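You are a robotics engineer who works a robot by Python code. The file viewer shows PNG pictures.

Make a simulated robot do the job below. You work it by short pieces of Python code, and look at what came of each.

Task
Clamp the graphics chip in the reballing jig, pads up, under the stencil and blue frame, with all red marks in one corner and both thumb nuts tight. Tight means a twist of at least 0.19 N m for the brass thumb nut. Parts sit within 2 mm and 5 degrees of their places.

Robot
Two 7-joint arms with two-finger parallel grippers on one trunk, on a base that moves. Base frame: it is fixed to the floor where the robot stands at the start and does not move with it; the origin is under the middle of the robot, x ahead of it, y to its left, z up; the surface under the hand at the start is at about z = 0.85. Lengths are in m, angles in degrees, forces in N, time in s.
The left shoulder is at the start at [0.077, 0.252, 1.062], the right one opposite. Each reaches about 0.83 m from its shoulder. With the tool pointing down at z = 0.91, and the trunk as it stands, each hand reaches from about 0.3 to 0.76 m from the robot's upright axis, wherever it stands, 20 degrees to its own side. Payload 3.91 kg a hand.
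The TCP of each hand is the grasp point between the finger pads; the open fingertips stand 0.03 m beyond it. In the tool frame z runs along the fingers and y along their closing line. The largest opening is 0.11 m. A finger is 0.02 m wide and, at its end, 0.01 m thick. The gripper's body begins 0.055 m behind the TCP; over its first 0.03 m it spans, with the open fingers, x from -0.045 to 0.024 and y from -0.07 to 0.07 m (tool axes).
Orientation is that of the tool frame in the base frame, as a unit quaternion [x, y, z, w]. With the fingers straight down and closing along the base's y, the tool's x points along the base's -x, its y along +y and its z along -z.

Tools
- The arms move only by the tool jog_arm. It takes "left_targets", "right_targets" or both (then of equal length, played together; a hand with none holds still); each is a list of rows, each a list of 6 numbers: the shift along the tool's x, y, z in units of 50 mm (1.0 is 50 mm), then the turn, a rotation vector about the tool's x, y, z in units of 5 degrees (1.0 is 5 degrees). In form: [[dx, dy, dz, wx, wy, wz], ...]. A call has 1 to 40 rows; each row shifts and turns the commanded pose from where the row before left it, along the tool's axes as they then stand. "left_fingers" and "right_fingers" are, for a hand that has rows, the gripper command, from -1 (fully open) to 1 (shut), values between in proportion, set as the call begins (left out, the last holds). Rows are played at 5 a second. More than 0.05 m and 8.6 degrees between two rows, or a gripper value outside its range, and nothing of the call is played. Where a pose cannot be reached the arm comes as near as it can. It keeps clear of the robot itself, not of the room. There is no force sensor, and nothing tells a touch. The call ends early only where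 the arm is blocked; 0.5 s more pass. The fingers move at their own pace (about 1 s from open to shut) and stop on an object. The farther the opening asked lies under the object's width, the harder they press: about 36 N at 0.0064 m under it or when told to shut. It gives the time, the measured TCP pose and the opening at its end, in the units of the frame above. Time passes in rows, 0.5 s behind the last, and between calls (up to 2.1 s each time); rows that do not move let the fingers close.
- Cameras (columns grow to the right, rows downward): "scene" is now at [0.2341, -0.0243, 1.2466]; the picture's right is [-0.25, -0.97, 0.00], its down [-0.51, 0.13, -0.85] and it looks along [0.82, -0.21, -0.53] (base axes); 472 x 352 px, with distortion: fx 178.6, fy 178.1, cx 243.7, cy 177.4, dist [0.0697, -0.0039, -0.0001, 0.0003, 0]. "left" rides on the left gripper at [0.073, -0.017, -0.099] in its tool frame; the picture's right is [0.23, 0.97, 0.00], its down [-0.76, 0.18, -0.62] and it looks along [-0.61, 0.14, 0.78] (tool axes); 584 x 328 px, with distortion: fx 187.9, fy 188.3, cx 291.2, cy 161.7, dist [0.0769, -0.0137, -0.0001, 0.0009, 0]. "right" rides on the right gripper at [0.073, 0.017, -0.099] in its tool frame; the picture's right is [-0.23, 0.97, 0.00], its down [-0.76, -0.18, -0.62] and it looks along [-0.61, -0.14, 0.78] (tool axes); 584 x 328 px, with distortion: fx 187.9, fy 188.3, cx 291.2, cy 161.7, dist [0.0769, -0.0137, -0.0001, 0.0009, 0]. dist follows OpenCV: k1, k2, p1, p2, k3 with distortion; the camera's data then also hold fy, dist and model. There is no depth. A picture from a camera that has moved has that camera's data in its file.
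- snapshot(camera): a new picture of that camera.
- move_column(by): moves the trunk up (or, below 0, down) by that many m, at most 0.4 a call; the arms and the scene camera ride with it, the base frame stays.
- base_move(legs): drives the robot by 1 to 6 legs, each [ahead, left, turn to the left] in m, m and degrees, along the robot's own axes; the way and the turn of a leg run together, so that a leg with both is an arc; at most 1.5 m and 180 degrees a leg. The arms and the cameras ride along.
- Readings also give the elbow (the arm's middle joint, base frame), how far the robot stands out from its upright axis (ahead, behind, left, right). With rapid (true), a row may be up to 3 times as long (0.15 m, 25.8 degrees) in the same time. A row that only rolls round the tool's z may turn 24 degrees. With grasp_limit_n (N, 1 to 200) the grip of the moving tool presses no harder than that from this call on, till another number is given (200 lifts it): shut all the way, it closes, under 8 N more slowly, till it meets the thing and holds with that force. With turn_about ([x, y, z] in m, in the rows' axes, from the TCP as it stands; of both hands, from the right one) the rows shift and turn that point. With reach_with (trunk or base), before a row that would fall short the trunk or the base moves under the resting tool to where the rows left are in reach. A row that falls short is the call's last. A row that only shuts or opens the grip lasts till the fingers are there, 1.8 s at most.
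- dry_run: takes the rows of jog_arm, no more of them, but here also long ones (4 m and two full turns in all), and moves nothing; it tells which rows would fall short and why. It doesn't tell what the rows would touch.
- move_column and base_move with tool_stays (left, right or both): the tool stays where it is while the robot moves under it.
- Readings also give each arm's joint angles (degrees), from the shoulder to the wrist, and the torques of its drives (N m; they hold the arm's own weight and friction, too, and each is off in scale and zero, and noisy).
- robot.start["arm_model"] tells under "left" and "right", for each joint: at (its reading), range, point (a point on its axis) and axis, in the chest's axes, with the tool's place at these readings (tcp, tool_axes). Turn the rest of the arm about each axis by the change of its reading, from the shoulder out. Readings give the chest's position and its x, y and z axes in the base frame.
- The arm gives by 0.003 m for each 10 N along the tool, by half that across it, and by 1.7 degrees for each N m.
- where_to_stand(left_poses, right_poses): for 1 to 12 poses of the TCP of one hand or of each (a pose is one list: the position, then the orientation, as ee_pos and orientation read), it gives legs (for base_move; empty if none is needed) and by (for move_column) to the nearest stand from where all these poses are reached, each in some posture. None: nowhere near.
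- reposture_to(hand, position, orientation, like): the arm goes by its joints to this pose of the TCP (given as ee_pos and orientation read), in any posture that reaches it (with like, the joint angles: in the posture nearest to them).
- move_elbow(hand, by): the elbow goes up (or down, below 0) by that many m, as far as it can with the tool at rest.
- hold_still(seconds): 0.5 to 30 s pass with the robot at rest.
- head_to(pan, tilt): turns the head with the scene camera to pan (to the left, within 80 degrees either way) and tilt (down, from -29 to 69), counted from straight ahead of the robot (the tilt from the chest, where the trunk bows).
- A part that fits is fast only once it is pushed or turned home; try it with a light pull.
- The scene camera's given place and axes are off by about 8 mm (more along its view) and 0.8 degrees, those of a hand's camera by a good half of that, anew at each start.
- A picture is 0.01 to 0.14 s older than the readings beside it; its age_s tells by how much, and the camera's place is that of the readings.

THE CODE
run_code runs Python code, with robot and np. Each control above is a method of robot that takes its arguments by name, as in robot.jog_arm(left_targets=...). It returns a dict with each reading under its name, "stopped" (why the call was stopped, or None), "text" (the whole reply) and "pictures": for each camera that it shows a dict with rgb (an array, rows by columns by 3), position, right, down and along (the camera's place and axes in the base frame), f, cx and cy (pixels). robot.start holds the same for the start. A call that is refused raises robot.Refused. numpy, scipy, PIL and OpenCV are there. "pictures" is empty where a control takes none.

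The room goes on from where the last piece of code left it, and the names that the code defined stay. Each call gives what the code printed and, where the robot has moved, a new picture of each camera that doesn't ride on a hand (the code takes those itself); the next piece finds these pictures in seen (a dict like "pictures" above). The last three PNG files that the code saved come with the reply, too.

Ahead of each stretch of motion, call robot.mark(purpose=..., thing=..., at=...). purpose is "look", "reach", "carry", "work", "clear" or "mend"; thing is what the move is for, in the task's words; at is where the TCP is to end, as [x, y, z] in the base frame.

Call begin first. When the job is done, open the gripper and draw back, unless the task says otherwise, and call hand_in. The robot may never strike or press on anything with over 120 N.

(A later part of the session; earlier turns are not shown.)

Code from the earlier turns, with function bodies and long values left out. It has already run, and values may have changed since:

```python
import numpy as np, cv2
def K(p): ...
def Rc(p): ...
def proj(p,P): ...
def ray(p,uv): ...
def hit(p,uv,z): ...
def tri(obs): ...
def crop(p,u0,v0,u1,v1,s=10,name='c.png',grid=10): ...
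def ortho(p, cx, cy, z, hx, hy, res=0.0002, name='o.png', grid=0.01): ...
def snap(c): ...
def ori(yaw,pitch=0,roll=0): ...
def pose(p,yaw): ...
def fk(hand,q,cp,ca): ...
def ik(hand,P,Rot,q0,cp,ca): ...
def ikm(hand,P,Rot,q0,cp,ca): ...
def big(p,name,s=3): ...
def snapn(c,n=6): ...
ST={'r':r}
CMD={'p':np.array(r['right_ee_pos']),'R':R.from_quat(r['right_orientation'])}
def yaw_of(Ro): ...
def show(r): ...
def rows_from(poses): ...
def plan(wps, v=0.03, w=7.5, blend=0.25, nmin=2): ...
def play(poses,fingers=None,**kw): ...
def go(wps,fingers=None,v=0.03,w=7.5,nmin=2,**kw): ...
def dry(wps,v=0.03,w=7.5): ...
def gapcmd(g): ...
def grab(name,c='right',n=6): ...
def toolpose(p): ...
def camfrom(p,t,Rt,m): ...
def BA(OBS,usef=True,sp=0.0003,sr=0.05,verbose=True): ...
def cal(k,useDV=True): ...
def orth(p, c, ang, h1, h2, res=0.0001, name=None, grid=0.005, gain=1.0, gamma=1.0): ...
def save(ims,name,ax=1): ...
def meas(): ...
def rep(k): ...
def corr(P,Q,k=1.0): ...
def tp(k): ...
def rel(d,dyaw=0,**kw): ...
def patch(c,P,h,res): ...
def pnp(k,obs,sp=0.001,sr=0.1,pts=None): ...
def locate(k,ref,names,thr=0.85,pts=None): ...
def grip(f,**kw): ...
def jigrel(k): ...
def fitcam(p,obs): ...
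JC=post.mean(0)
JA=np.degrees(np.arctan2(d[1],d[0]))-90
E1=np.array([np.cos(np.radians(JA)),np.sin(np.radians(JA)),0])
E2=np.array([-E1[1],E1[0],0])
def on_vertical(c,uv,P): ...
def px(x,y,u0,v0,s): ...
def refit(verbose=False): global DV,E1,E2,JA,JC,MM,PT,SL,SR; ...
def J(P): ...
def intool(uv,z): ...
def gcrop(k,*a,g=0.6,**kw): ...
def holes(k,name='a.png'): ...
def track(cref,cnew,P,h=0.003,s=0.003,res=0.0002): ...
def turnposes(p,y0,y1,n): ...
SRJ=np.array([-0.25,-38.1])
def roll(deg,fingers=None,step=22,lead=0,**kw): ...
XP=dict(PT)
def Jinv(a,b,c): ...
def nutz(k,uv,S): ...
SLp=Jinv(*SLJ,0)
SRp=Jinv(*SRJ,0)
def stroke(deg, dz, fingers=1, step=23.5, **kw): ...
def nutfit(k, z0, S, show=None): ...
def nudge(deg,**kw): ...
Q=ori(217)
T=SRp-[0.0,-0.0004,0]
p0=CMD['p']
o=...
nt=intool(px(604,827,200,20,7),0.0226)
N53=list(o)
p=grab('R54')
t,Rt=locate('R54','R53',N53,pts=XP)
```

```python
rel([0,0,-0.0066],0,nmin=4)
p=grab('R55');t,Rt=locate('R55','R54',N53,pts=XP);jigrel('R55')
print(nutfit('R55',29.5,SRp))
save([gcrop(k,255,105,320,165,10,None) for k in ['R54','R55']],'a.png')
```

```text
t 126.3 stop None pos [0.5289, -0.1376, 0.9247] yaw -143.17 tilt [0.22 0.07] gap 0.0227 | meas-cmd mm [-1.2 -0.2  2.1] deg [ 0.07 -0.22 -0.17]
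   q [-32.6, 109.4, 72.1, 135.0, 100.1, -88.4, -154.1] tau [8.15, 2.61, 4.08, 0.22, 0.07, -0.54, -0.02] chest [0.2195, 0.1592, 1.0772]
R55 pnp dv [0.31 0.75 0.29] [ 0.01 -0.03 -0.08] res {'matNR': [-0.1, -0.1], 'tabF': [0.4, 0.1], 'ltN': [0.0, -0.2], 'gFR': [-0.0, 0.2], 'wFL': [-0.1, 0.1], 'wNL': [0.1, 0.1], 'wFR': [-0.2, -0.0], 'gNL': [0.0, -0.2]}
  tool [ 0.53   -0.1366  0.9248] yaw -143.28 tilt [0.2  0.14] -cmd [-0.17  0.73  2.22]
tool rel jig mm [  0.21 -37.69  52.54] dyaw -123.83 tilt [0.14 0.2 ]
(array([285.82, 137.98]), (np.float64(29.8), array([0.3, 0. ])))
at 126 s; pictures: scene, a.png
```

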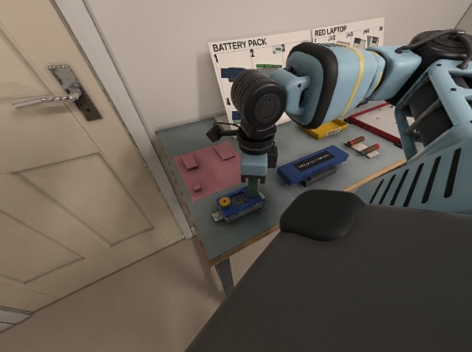

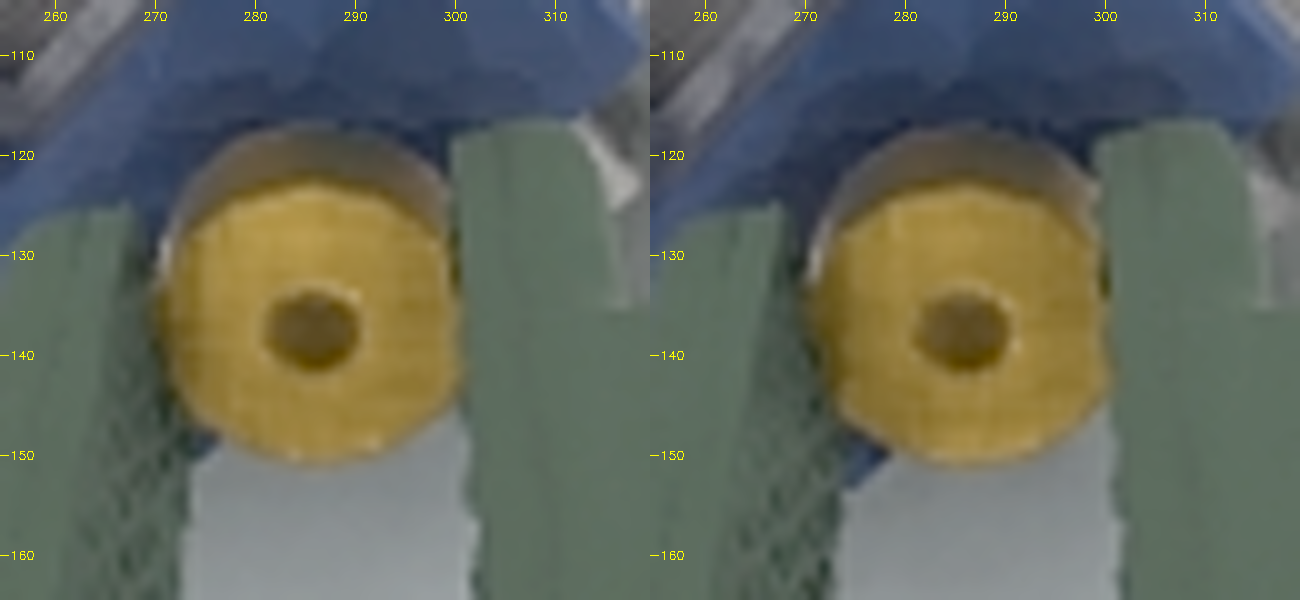

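```python
robot.mark(purpose='work',thing='second brass thumb nut',at=[float(SRp[0]),float(SRp[1]),0.919])
r=roll(316,step=23.5);print([l for l in r['text'].split('\n') if 'allow' in l])
p=grab('R56');gcrop('R56',200,20,400,200,6,'b.png')
r=roll(-324,fingers=gapcmd(0.034),step=23.5,lead=1);print([l for l in r['text'].split('\n') if 'allow' in l])
p=grab('R57');t,Rt=locate('R57','R55',N53,pts=XP);jigrel('R57')
print(nutfit('R57',28.8,SRp))
save([gcrop(k,255,105,320,165,10,None) for k in ['R55','R57']],'a.png')
```

```text
t 129.8 stop None pos [0.5293, -0.1379, 0.9239] yaw -99.66 tilt [0. 0.] gap 0.0227 | meas-cmd mm [-0.8 -0.5  1.3] deg [ 0.    0.   -0.66]
   q [-24.6, 110.8, 62.7, 134.9, 101.1, -85.2, 161.7] tau [8.87, 2.9, 4.45, -0.7, -0.54, -0.86, -0.04] chest [0.2194, 0.1594, 1.0772]
["right joints allow a turn about the tool's z of: [10.0, -330.0]"]
t 133.6 stop None pos [0.5298, -0.1391, 0.9237] yaw -135.23 tilt [ 0.26 -0.02] gap 0.0334 | meas-cmd mm [-0.3 -1.7  1.1] deg [-0.02 -0.26 -0.23]
   q [-30.6, 109.6, 70.6, 135.1, 100.5, -88.1, -162.0] tau [9.56, 2.59, 5.38, -0.06, -0.04, -0.1, 0.02] chest [0.2194, 0.1588, 1.0732]
["right joints allow a turn about the tool's z of: [330.0, -10.0]"]
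R57 pnp dv [ 0.83 -0.05  0.55] [ 0.01  0.   -0.25] res {'matNR': [-0.0, 0.0], 'wFL': [0.9, 0.2], 'wNL': [-0.1, 0.0], 'wFR': [-0.1, -0.1], 'gNL': [-0.1, -0.2]}
  tool [ 0.5305 -0.1374  0.9231] yaw -135.50 tilt [0.25 0.14] -cmd [ 0.32 -0.08  0.47]
tool rel jig mm [  0.95 -38.29  50.79] dyaw -116.04 tilt [0.19 0.22]
(array([284.94, 138.68]), (np.float64(29.04), array([-0.2, -0. ])))
at 134 s; pictures: scene, b.png, a.png
```

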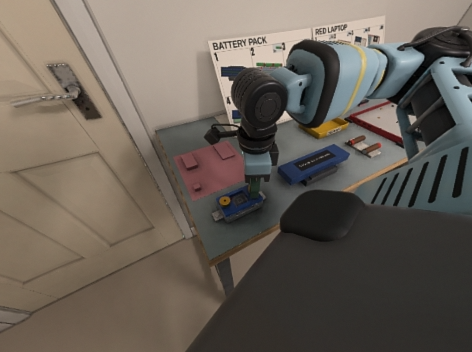

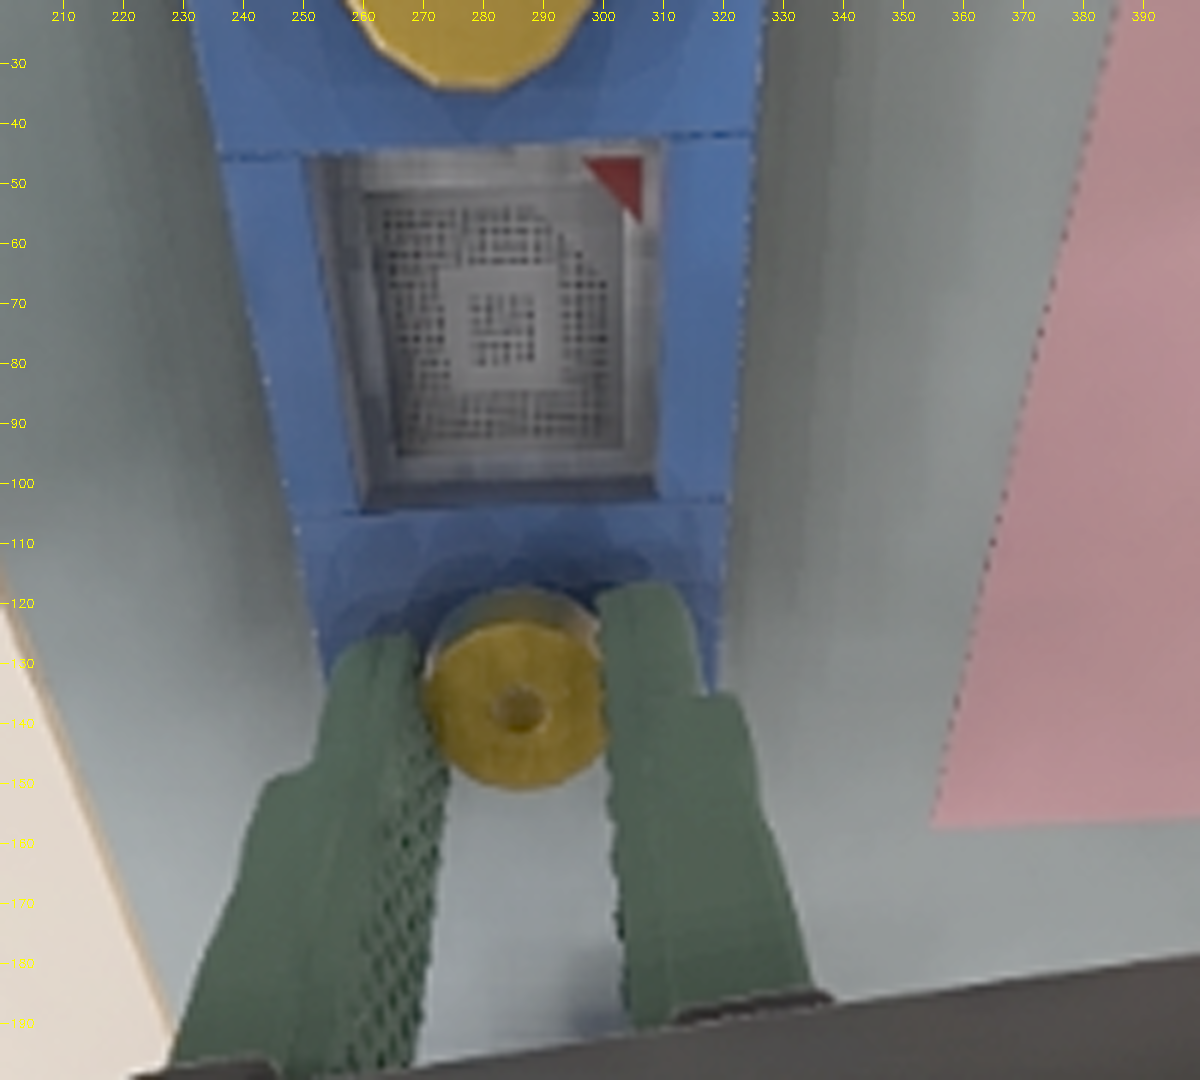

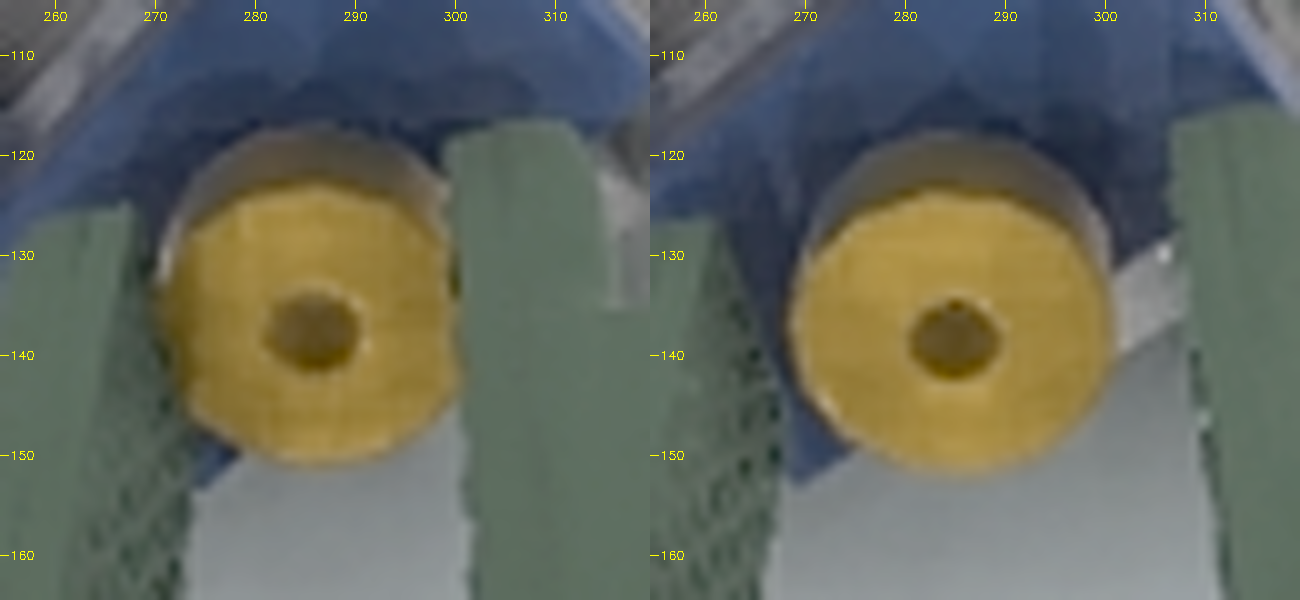

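```python
for i in range(3):
    r=stroke(324,0.001,grasp_limit_n=12)
    if r['stopped'] or r['right_joint torques'][6]>0.09 or r['right_finger_gap']>0.0236: print('resistance'); break
    r=roll(-324,fingers=gapcmd(0.034),step=23.5,lead=1)
    k=f'U{i}';p=grab(k);t,Rt=locate(k,'R57',['matNR','wFL','wNL','wFR','gNL','gFR'],pts=XP);jigrel(k)
    print(nutfit(k,28-i,SRp))
    if r['stopped']: break
gcrop(k,200,20,400,200,6,'b.png');
```

```text
t 138.5 stop None pos [0.5291, -0.1371, 0.9226] yaw -99.66 tilt [ 0.15 -0.18] gap 0.0226 | meas-cmd mm [-1.   0.3  1. ] deg [-0.17 -0.15 -0.66]
   q [-19.5, 111.7, 57.4, 135.1, 102.0, -83.3, 161.3] tau [9.7, 4.12, 5.15, -0.45, -0.24, -0.17, 0.01] chest [0.2186, 0.1593, 1.0744]
t 142.3 stop None pos [0.529, -0.1366, 0.9225] yaw -135.33 tilt [-0.06 -0.15] gap 0.034 | meas-cmd mm [-1.1  0.8  0.9] deg [-0.15  0.06 -0.33]
   q [-29.1, 110.0, 69.2, 135.0, 101.1, -87.9, -162.0] tau [9.67, 2.82, 5.32, -0.45, 0.0, -0.12, 0.0] chest [0.2203, 0.1587, 1.0709]
U0 pnp dv [-0.41 -0.24 -0.73] [ 0.03  0.04 -0.15] res {'matNR': [-0.3, 0.1], 'wFL': [0.3, 0.2], 'wNL': [0.1, 0.1], 'wFR': [-0.2, -0.1], 'gNL': [-0.1, -0.2], 'gFR': [0.3, -0.1]}
  tool [ 0.53   -0.1367  0.9216] yaw -135.48 tilt [-0.07 -0.11] -cmd [-0.18  0.64  0.01]
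tool rel jig mm [  0.24 -37.78  49.33] dyaw -116.03 tilt [-0.03 -0.13]
(array([286.13, 138.69]), (np.float64(27.9), array([-0.3, -0. ])))
t 147.0 stop None pos [0.529, -0.137, 0.9203] yaw -99.82 tilt [-0.21  0.42] gap 0.0226 | meas-cmd mm [-1.1  0.4 -0.3] deg [ 0.42  0.21 -0.82]
   q [-19.3, 111.5, 57.4, 134.9, 102.3, -83.2, 161.3] tau [10.58, 3.96, 5.64, -1.4, -0.69, -0.39, 0.01] chest [0.2195, 0.1579, 1.0717]
t 150.9 stop None pos [0.5304, -0.1384, 0.9203] yaw -135.59 tilt [ 0.13 -0.32] gap 0.0341 | meas-cmd mm [ 0.3 -1.  -0.3] deg [-0.32 -0.13 -0.59]
   q [-27.4, 110.1, 67.3, 135.0, 101.0, -87.3, -162.0] tau [9.45, 3.22, 5.2, -0.12, -0.09, 0.01, -0.06] chest [0.2207, 0.1595, 1.0705]
U1 pnp dv [-0.44  1.07  0.78] [ 0.03  0.01 -0.13] res {'matNR': [-0.1, -0.1], 'wFL': [0.3, 0.0], 'wNL': [-0.1, -0.1], 'wFR': [-0.0, -0.0], 'gNL': [-0.0, -0.1], 'gFR': [-0.0, 1.0]}
  tool [ 0.5304 -0.1374  0.9206] yaw -135.52 tilt [ 0.25 -0.13] -cmd [ 0.27 -0.01 -0.  ]
tool rel jig mm [  0.87 -38.24  48.32] dyaw -116.07 tilt [ 0.28 -0.04]
(array([284.79, 138.99]), (np.float64(27.11), array([-0.1, -0. ])))
t 155.5 stop None pos [0.5293, -0.1385, 0.9189] yaw -99.66 tilt [-0.15  0.18] gap 0.023 | meas-cmd mm [-0.8 -1.1 -0.7] deg [ 0.17  0.15 -0.66]
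   q [-21.5, 111.3, 58.9, 134.9, 101.4, -83.6, 161.4] tau [10.53, 3.95, 5.55, -1.03, -0.98, -0.55, 0.01] chest [0.2202, 0.1593, 1.0743]
t 159.4 stop None pos [0.5302, -0.1386, 0.9196] yaw -135.33 tilt [ 0.02 -0.36] gap 0.0339 | meas-cmd mm [ 0.1 -1.2  0. ] deg [-0.36 -0.03 -0.33]
   q [-30.3, 110.0, 69.7, 135.0, 100.3, -87.8, -161.9] tau [9.67, 2.63, 5.26, -0.17, -0.23, -0.14, -0.04] chest [0.2193, 0.1599, 1.0734]
U2 pnp dv [-0.83  0.52  0.08] [ 0.02  0.01 -0.17] res {'matNR': [-0.1, -0.0], 'wFL': [0.0, 0.2], 'wNL': [0.1, -0.0], 'wFR': [0.2, -0.3], 'gNL': [-0.1, -0.2], 'gFR': [-0.1, 1.1]}
  tool [ 0.5307 -0.137   0.9201] yaw -135.60 tilt [ 0.04 -0.15] -cmd [0.59 0.36 0.54]
tool rel jig mm [  1.05 -37.79  47.86] dyaw -116.14 tilt [ 0.09 -0.13]
(array([285.14, 139.15]), (np.float64(26.25), array([-0.2, -0. ])))
at 159 s; pictures: scene, b.png
```

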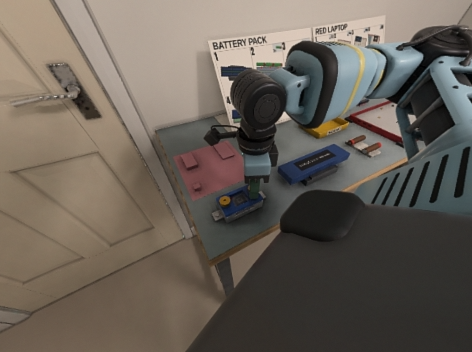

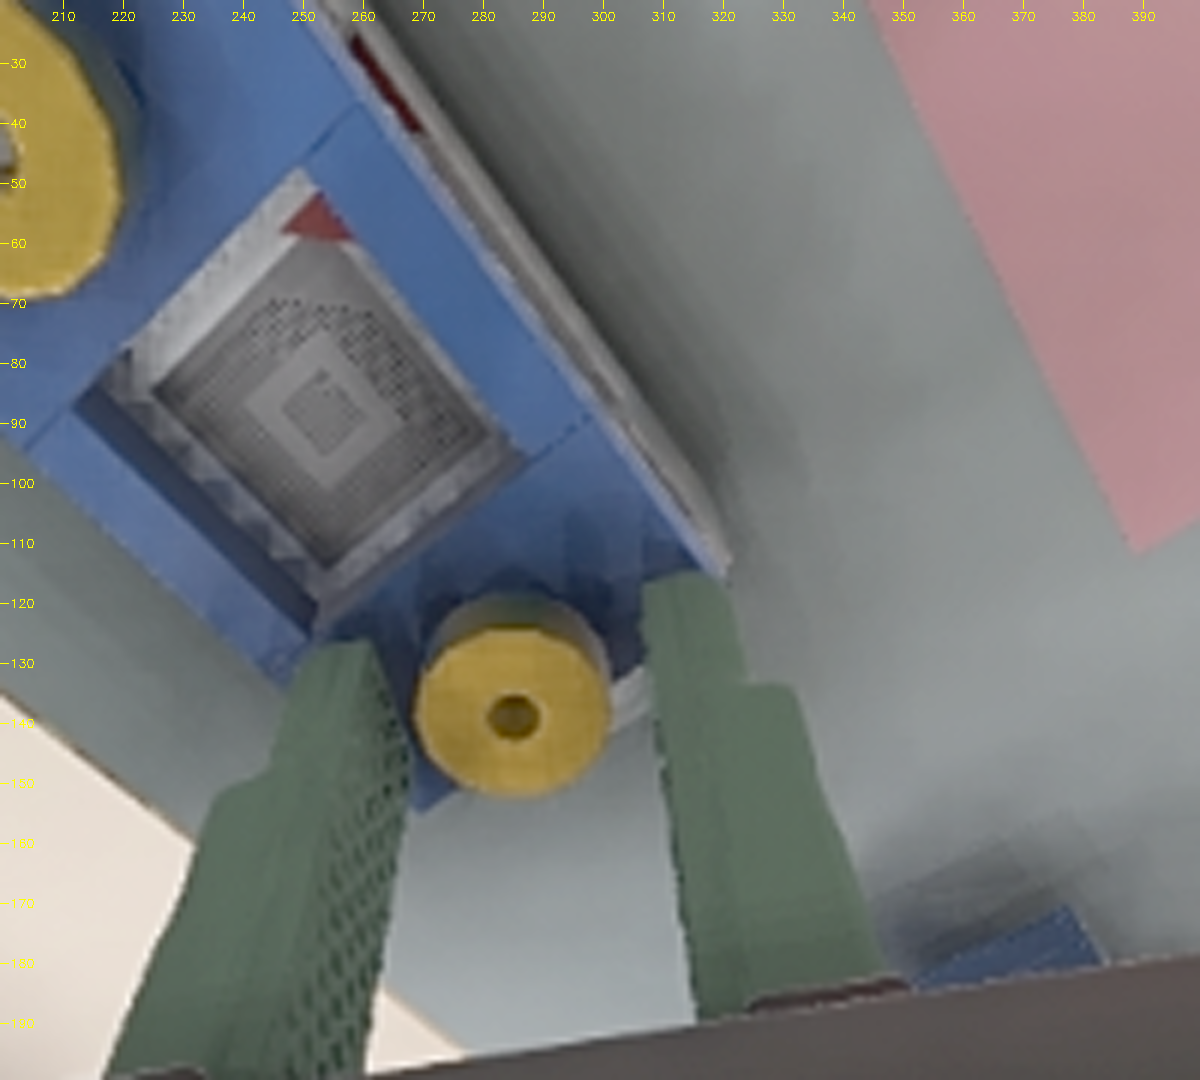

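```python
LOG=[]
r=stroke(160,0.0007,grasp_limit_n=22); LOG.append((r['right_joint angles'][6],r['right_joint torques'][6]))
while r['right_joint torques'][6]<0.17 and r['right_joint angles'][6]<125 and r['right_finger_gap']<0.0236 and not r['stopped']:
    r=roll(40); LOG.append((r['right_joint angles'][6],r['right_joint torques'][6]))
print(LOG)
```

```text
t 162.8 stop None pos [0.5287, -0.1384, 0.9205] yaw 64.33 tilt [-0.03  0.26] gap 0.0225 | meas-cmd mm [-1.4 -1.   1.6] deg [ 0.26  0.03 -0.67]
   q [-25.5, 110.4, 64.1, 135.0, 101.0, -85.5, -2.2] tau [9.62, 2.69, 4.94, -0.93, -0.46, -0.85, -0.07] chest [0.2194, 0.1603, 1.0738]
t 163.8 stop None pos [0.5289, -0.1386, 0.9204] yaw 24.71 tilt [0.04 0.36] gap 0.0225 | meas-cmd mm [-1.2 -1.2  1.5] deg [ 0.36 -0.04 -0.29]
   q [-25.3, 110.6, 63.1, 134.9, 100.8, -84.9, 37.4] tau [9.77, 3.09, 4.98, -1.16, -0.76, -0.56, 0.06] chest [0.2191, 0.1597, 1.0756]
t 164.7 stop None pos [0.5288, -0.1388, 0.9203] yaw -15.06 tilt [0.14 0.21] gap 0.0225 | meas-cmd mm [-1.3 -1.4  1.4] deg [ 0.21 -0.14 -0.06]
   q [-22.4, 110.8, 60.8, 135.1, 101.4, -84.3, 77.1] tau [9.33, 3.24, 4.61, -0.33, 0.03, -0.7, 0.09] chest [0.2204, 0.1599, 1.0732]
t 165.6 stop None pos [0.5287, -0.138, 0.9188] yaw -54.77 tilt [-0.15 -0.05] gap 0.0225 | meas-cmd mm [-1.4 -0.6 -0.1] deg [-0.05  0.15  0.23]
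   q [-24.7, 111.0, 61.4, 134.9, 100.3, -84.1, 117.1] tau [9.57, 3.26, 5.06, -0.58, -0.01, -0.29, 0.12] chest [0.2189, 0.1591, 1.0785]
t 166.5 stop None pos [0.5285, -0.1383, 0.9187] yaw -95.19 tilt [-0.23  0.25] gap 0.0225 | meas-cmd mm [-1.6 -0.9 -0.2] deg [ 0.25  0.23 -0.19]
   q [-23.4, 111.1, 59.8, 134.9, 100.5, -83.4, 157.0] tau [9.99, 3.61, 5.21, -1.39, -0.69, -0.2, 0.2] chest [0.2186, 0.1596, 1.0789]
[(-2.2, -0.07), (37.4, 0.06), (77.1, 0.09), (117.1, 0.12), (157.0, 0.2)]
at 166 s; pictures: scene
```

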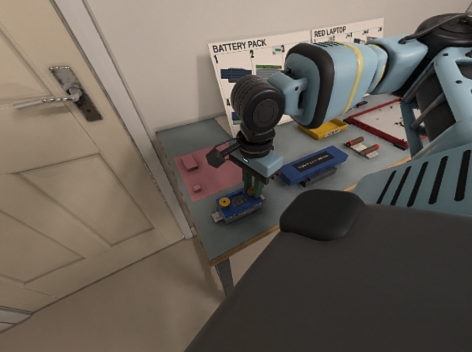

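```python
r=roll(-90,fingers=gapcmd(0.034),step=23.5,lead=1)
r=stroke(18,0.0,grasp_limit_n=22);LOG=[(18,r['right_joint torques'][6])];a=18
while a<50 and r['right_finger_gap']<0.0236 and not r['stopped'] and not (len(LOG)>1 and np.mean([l[1] for l in LOG[-2:]])>0.27):
    r=nudge(12);a+=12;LOG.append((a,r['right_joint torques'][6]))
print(LOG)
p=grab('R60');gcrop('R60',200,20,400,200,6,'b.png');
```

```text
t 168.3 stop None pos [0.5286, -0.1383, 0.9184] yaw -5.16 tilt [-0.11  0.01] gap 0.0335 | meas-cmd mm [-1.5 -0.9 -0.5] deg [ 0.    0.11 -0.16]
   q [-27.1, 110.7, 63.0, 134.9, 99.4, -84.4, 67.5] tau [9.72, 3.1, 5.16, -0.17, -0.04, -0.1, 0.01] chest [0.2186, 0.1596, 1.0829]
t 169.8 stop None pos [0.529, -0.1379, 0.9184] yaw -23.07 tilt [-0.31  0.18] gap 0.0232 | meas-cmd mm [-1.1 -0.5 -0.5] deg [ 0.18  0.31 -0.07]
   q [-25.7, 110.7, 62.5, 134.8, 100.4, -84.5, 85.0] tau [10.74, 2.78, 5.97, -0.99, -0.63, -0.55, 0.17] chest [0.2196, 0.1604, 1.0779]
t 170.5 q7 97.1 tau7 0.14 gap 0.0237 lag -0.06 None
[(18, 0.17), (30, 0.14)]
at 171 s; pictures: scene, b.png
```

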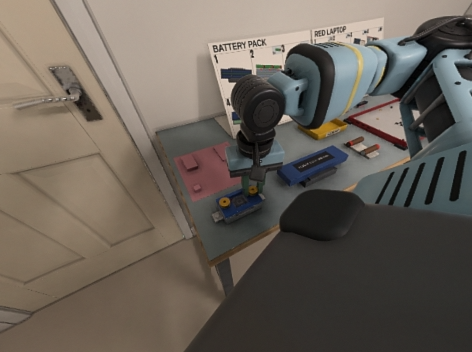

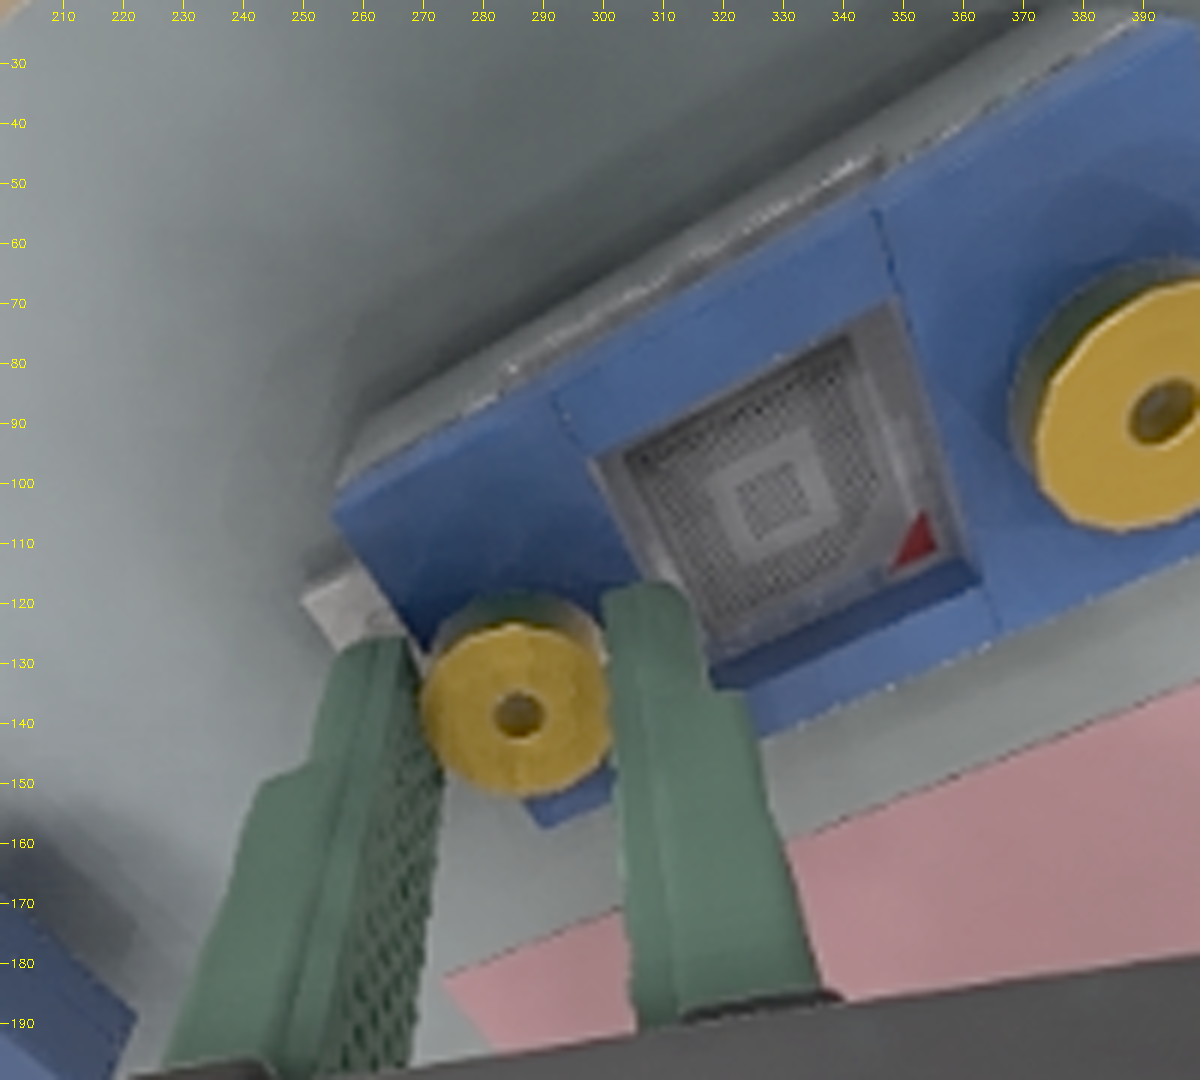

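```python
grip(1,grasp_limit_n=32)
LOG=[]
for i in range(3):
    r=nudge(8);LOG.append((r['right_joint angles'][6],r['right_joint torques'][6],r['right_finger_gap']))
    if r['right_joint torques'][6]>0.28: break
```

```text
t 171.0 stop None pos [0.5287, -0.138, 0.9185] yaw -35.53 tilt [-0.04  0.25] gap 0.0236 | meas-cmd mm [-1.4 -0.6 -0.4] deg [ 0.25  0.04 -0.53]
   q [-24.7, 110.7, 61.3, 135.0, 100.2, -83.9, 97.4] tau [9.66, 3.02, 5.03, -0.92, -0.66, -0.82, 0.13] chest [0.2194, 0.1608, 1.0783]
t 171.7 q7 104.9 tau7 0.13 gap 0.0237 lag -0.07 None
t 172.3 q7 113.2 tau7 0.05 gap 0.0239 lag -0.34 None
t 173.1 q7 121.4 tau7 -0.11 gap 0.0223 lag -0.49 None
at 173 s; pictures: scene
```

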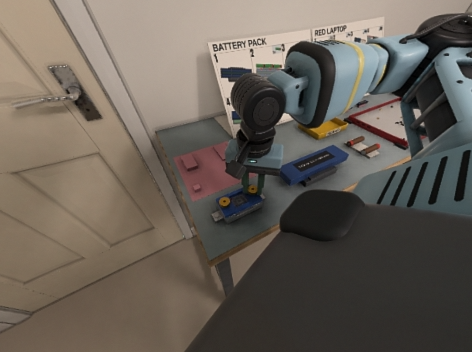

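```python
for i in range(4):
    r=nudge(8);LOG.append((r['right_joint angles'][6],r['right_joint torques'][6],r['right_finger_gap']))
    if r['right_joint torques'][6]>0.30 or r['right_finger_gap']>0.0231: break
```

```text
t 173.7 q7 128.6 tau7 0.22 gap 0.0221 lag 0.41 None
t 174.2 q7 136.6 tau7 0.26 gap 0.0221 lag 0.11 None
t 174.7 q7 144.5 tau7 0.27 gap 0.0221 lag 0.22 None
t 175.2 q7 152.4 tau7 0.28 gap 0.0221 lag 0.35 None
at 175 s; pictures: scene
```

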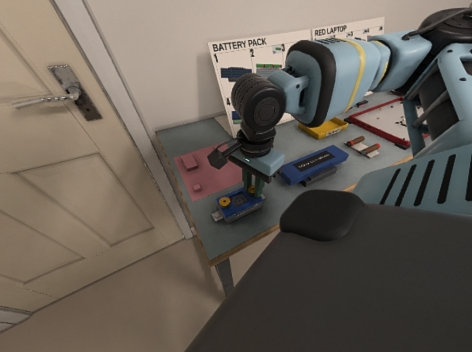

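```python
robot.mark(purpose='clear',thing='second brass thumb nut',at=[0.49,-0.15,1.02])
grip(gapcmd(0.045),grasp_limit_n=200)
p0=CMD['p']
go([(p0+[0,0,0.04],CMD['R']),([0.49,-0.15,1.02],ori(-50))],fingers=gapcmd(0.045),v=0.03)
p=grab('R61');rep('R61');big(p,'b.png');q=grab('S61','scene');crop(q,170,135,280,235,10,'c.png')
orth(cal('R61'),JC+[0,0,0.0116],JA,0.05,0.08,0.00012,'a.png',gamma=0.7,grid=0.01);
```

```text
t 175.7 stop None pos [0.5285, -0.1383, 0.9185] yaw -91.30 tilt [-0.24  0.08] gap 0.0455 | meas-cmd mm [-1.6 -0.9 -0.4] deg [ 0.08  0.24 -0.3 ]
   q [-21.0, 111.4, 57.7, 135.0, 101.1, -82.9, 153.0] tau [9.35, 3.8, 5.21, -0.33, -0.1, -0.08, 0.01] chest [0.219, 0.159, 1.0761]
t 177.8 stop None pos [0.488, -0.1503, 1.021] yaw -50.41 tilt [ 0.1  -0.05] gap 0.0455 | meas-cmd mm [-2.  -0.3  1. ] deg [-0.05 -0.1  -0.41]
   q [-12.5, 106.3, 71.3, 136.1, 116.8, -98.7, 112.5] tau [7.34, 5.12, 4.63, -2.06, 0.01, -0.13, -0.02] chest [0.219, 0.159, 1.0813]
R61 tool [ 0.489  -0.1504  1.0203] yaw -50.34 tilt [ 0.22 -0.02] | -cmd [-1.01 -0.38  0.25] [-0.02 -0.22 -0.34]
at 178 s; pictures: scene, b.png, c.png, a.png
```

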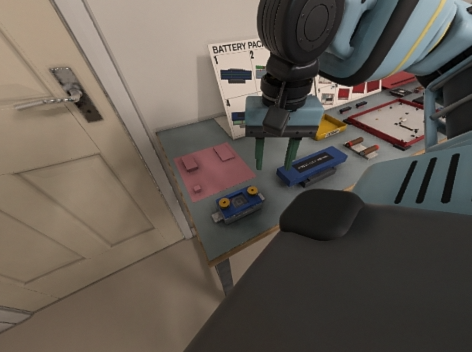

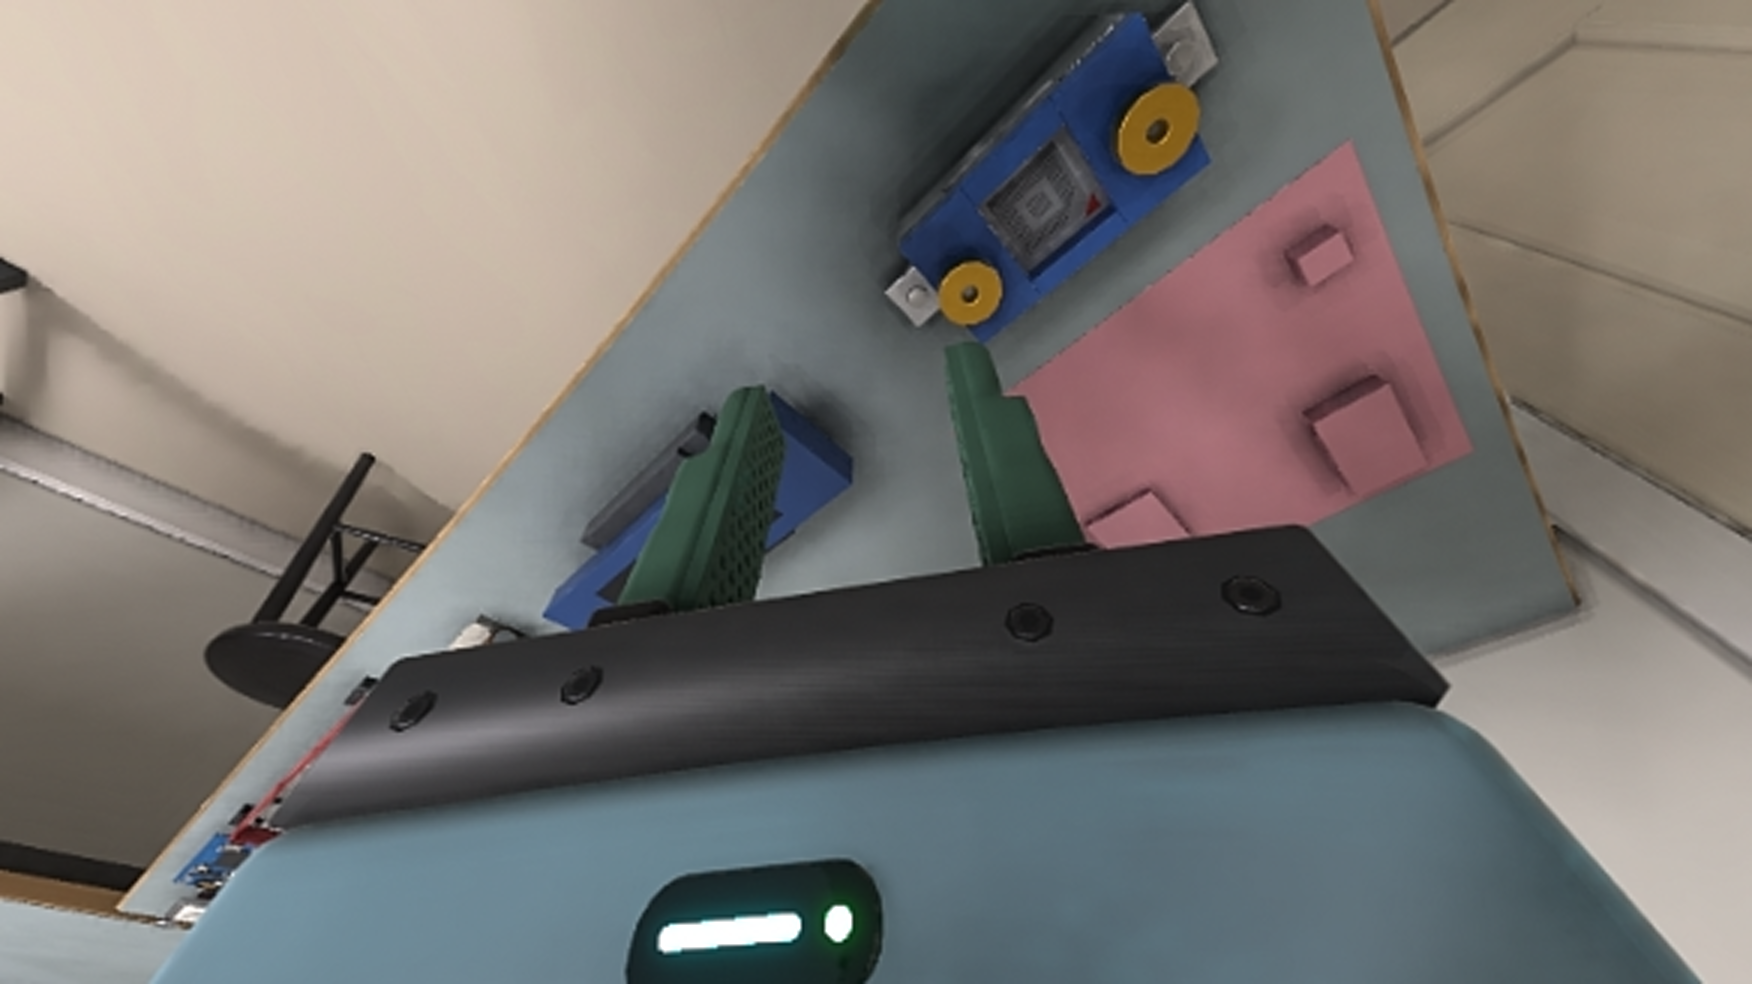

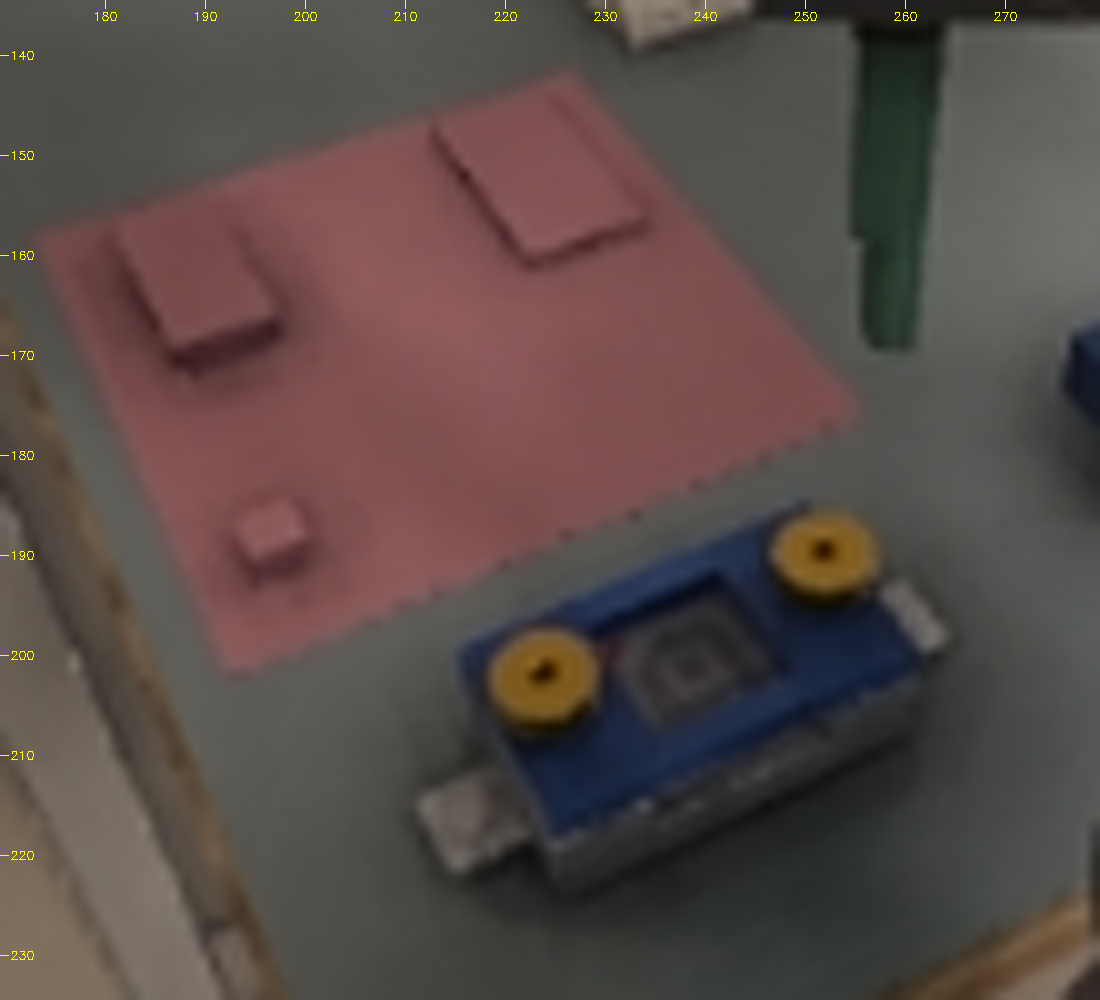

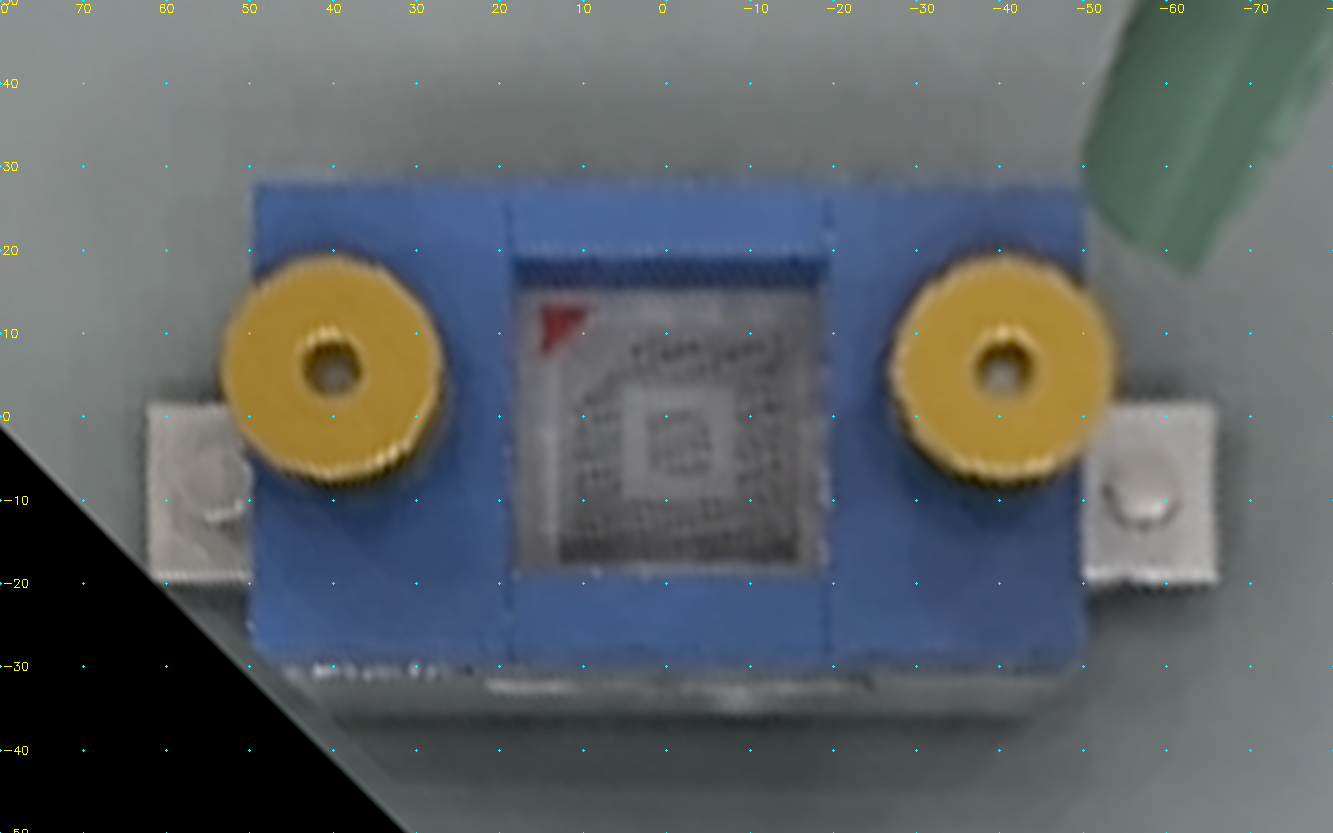

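Request:
hand_in()

```text
Handed in.
```

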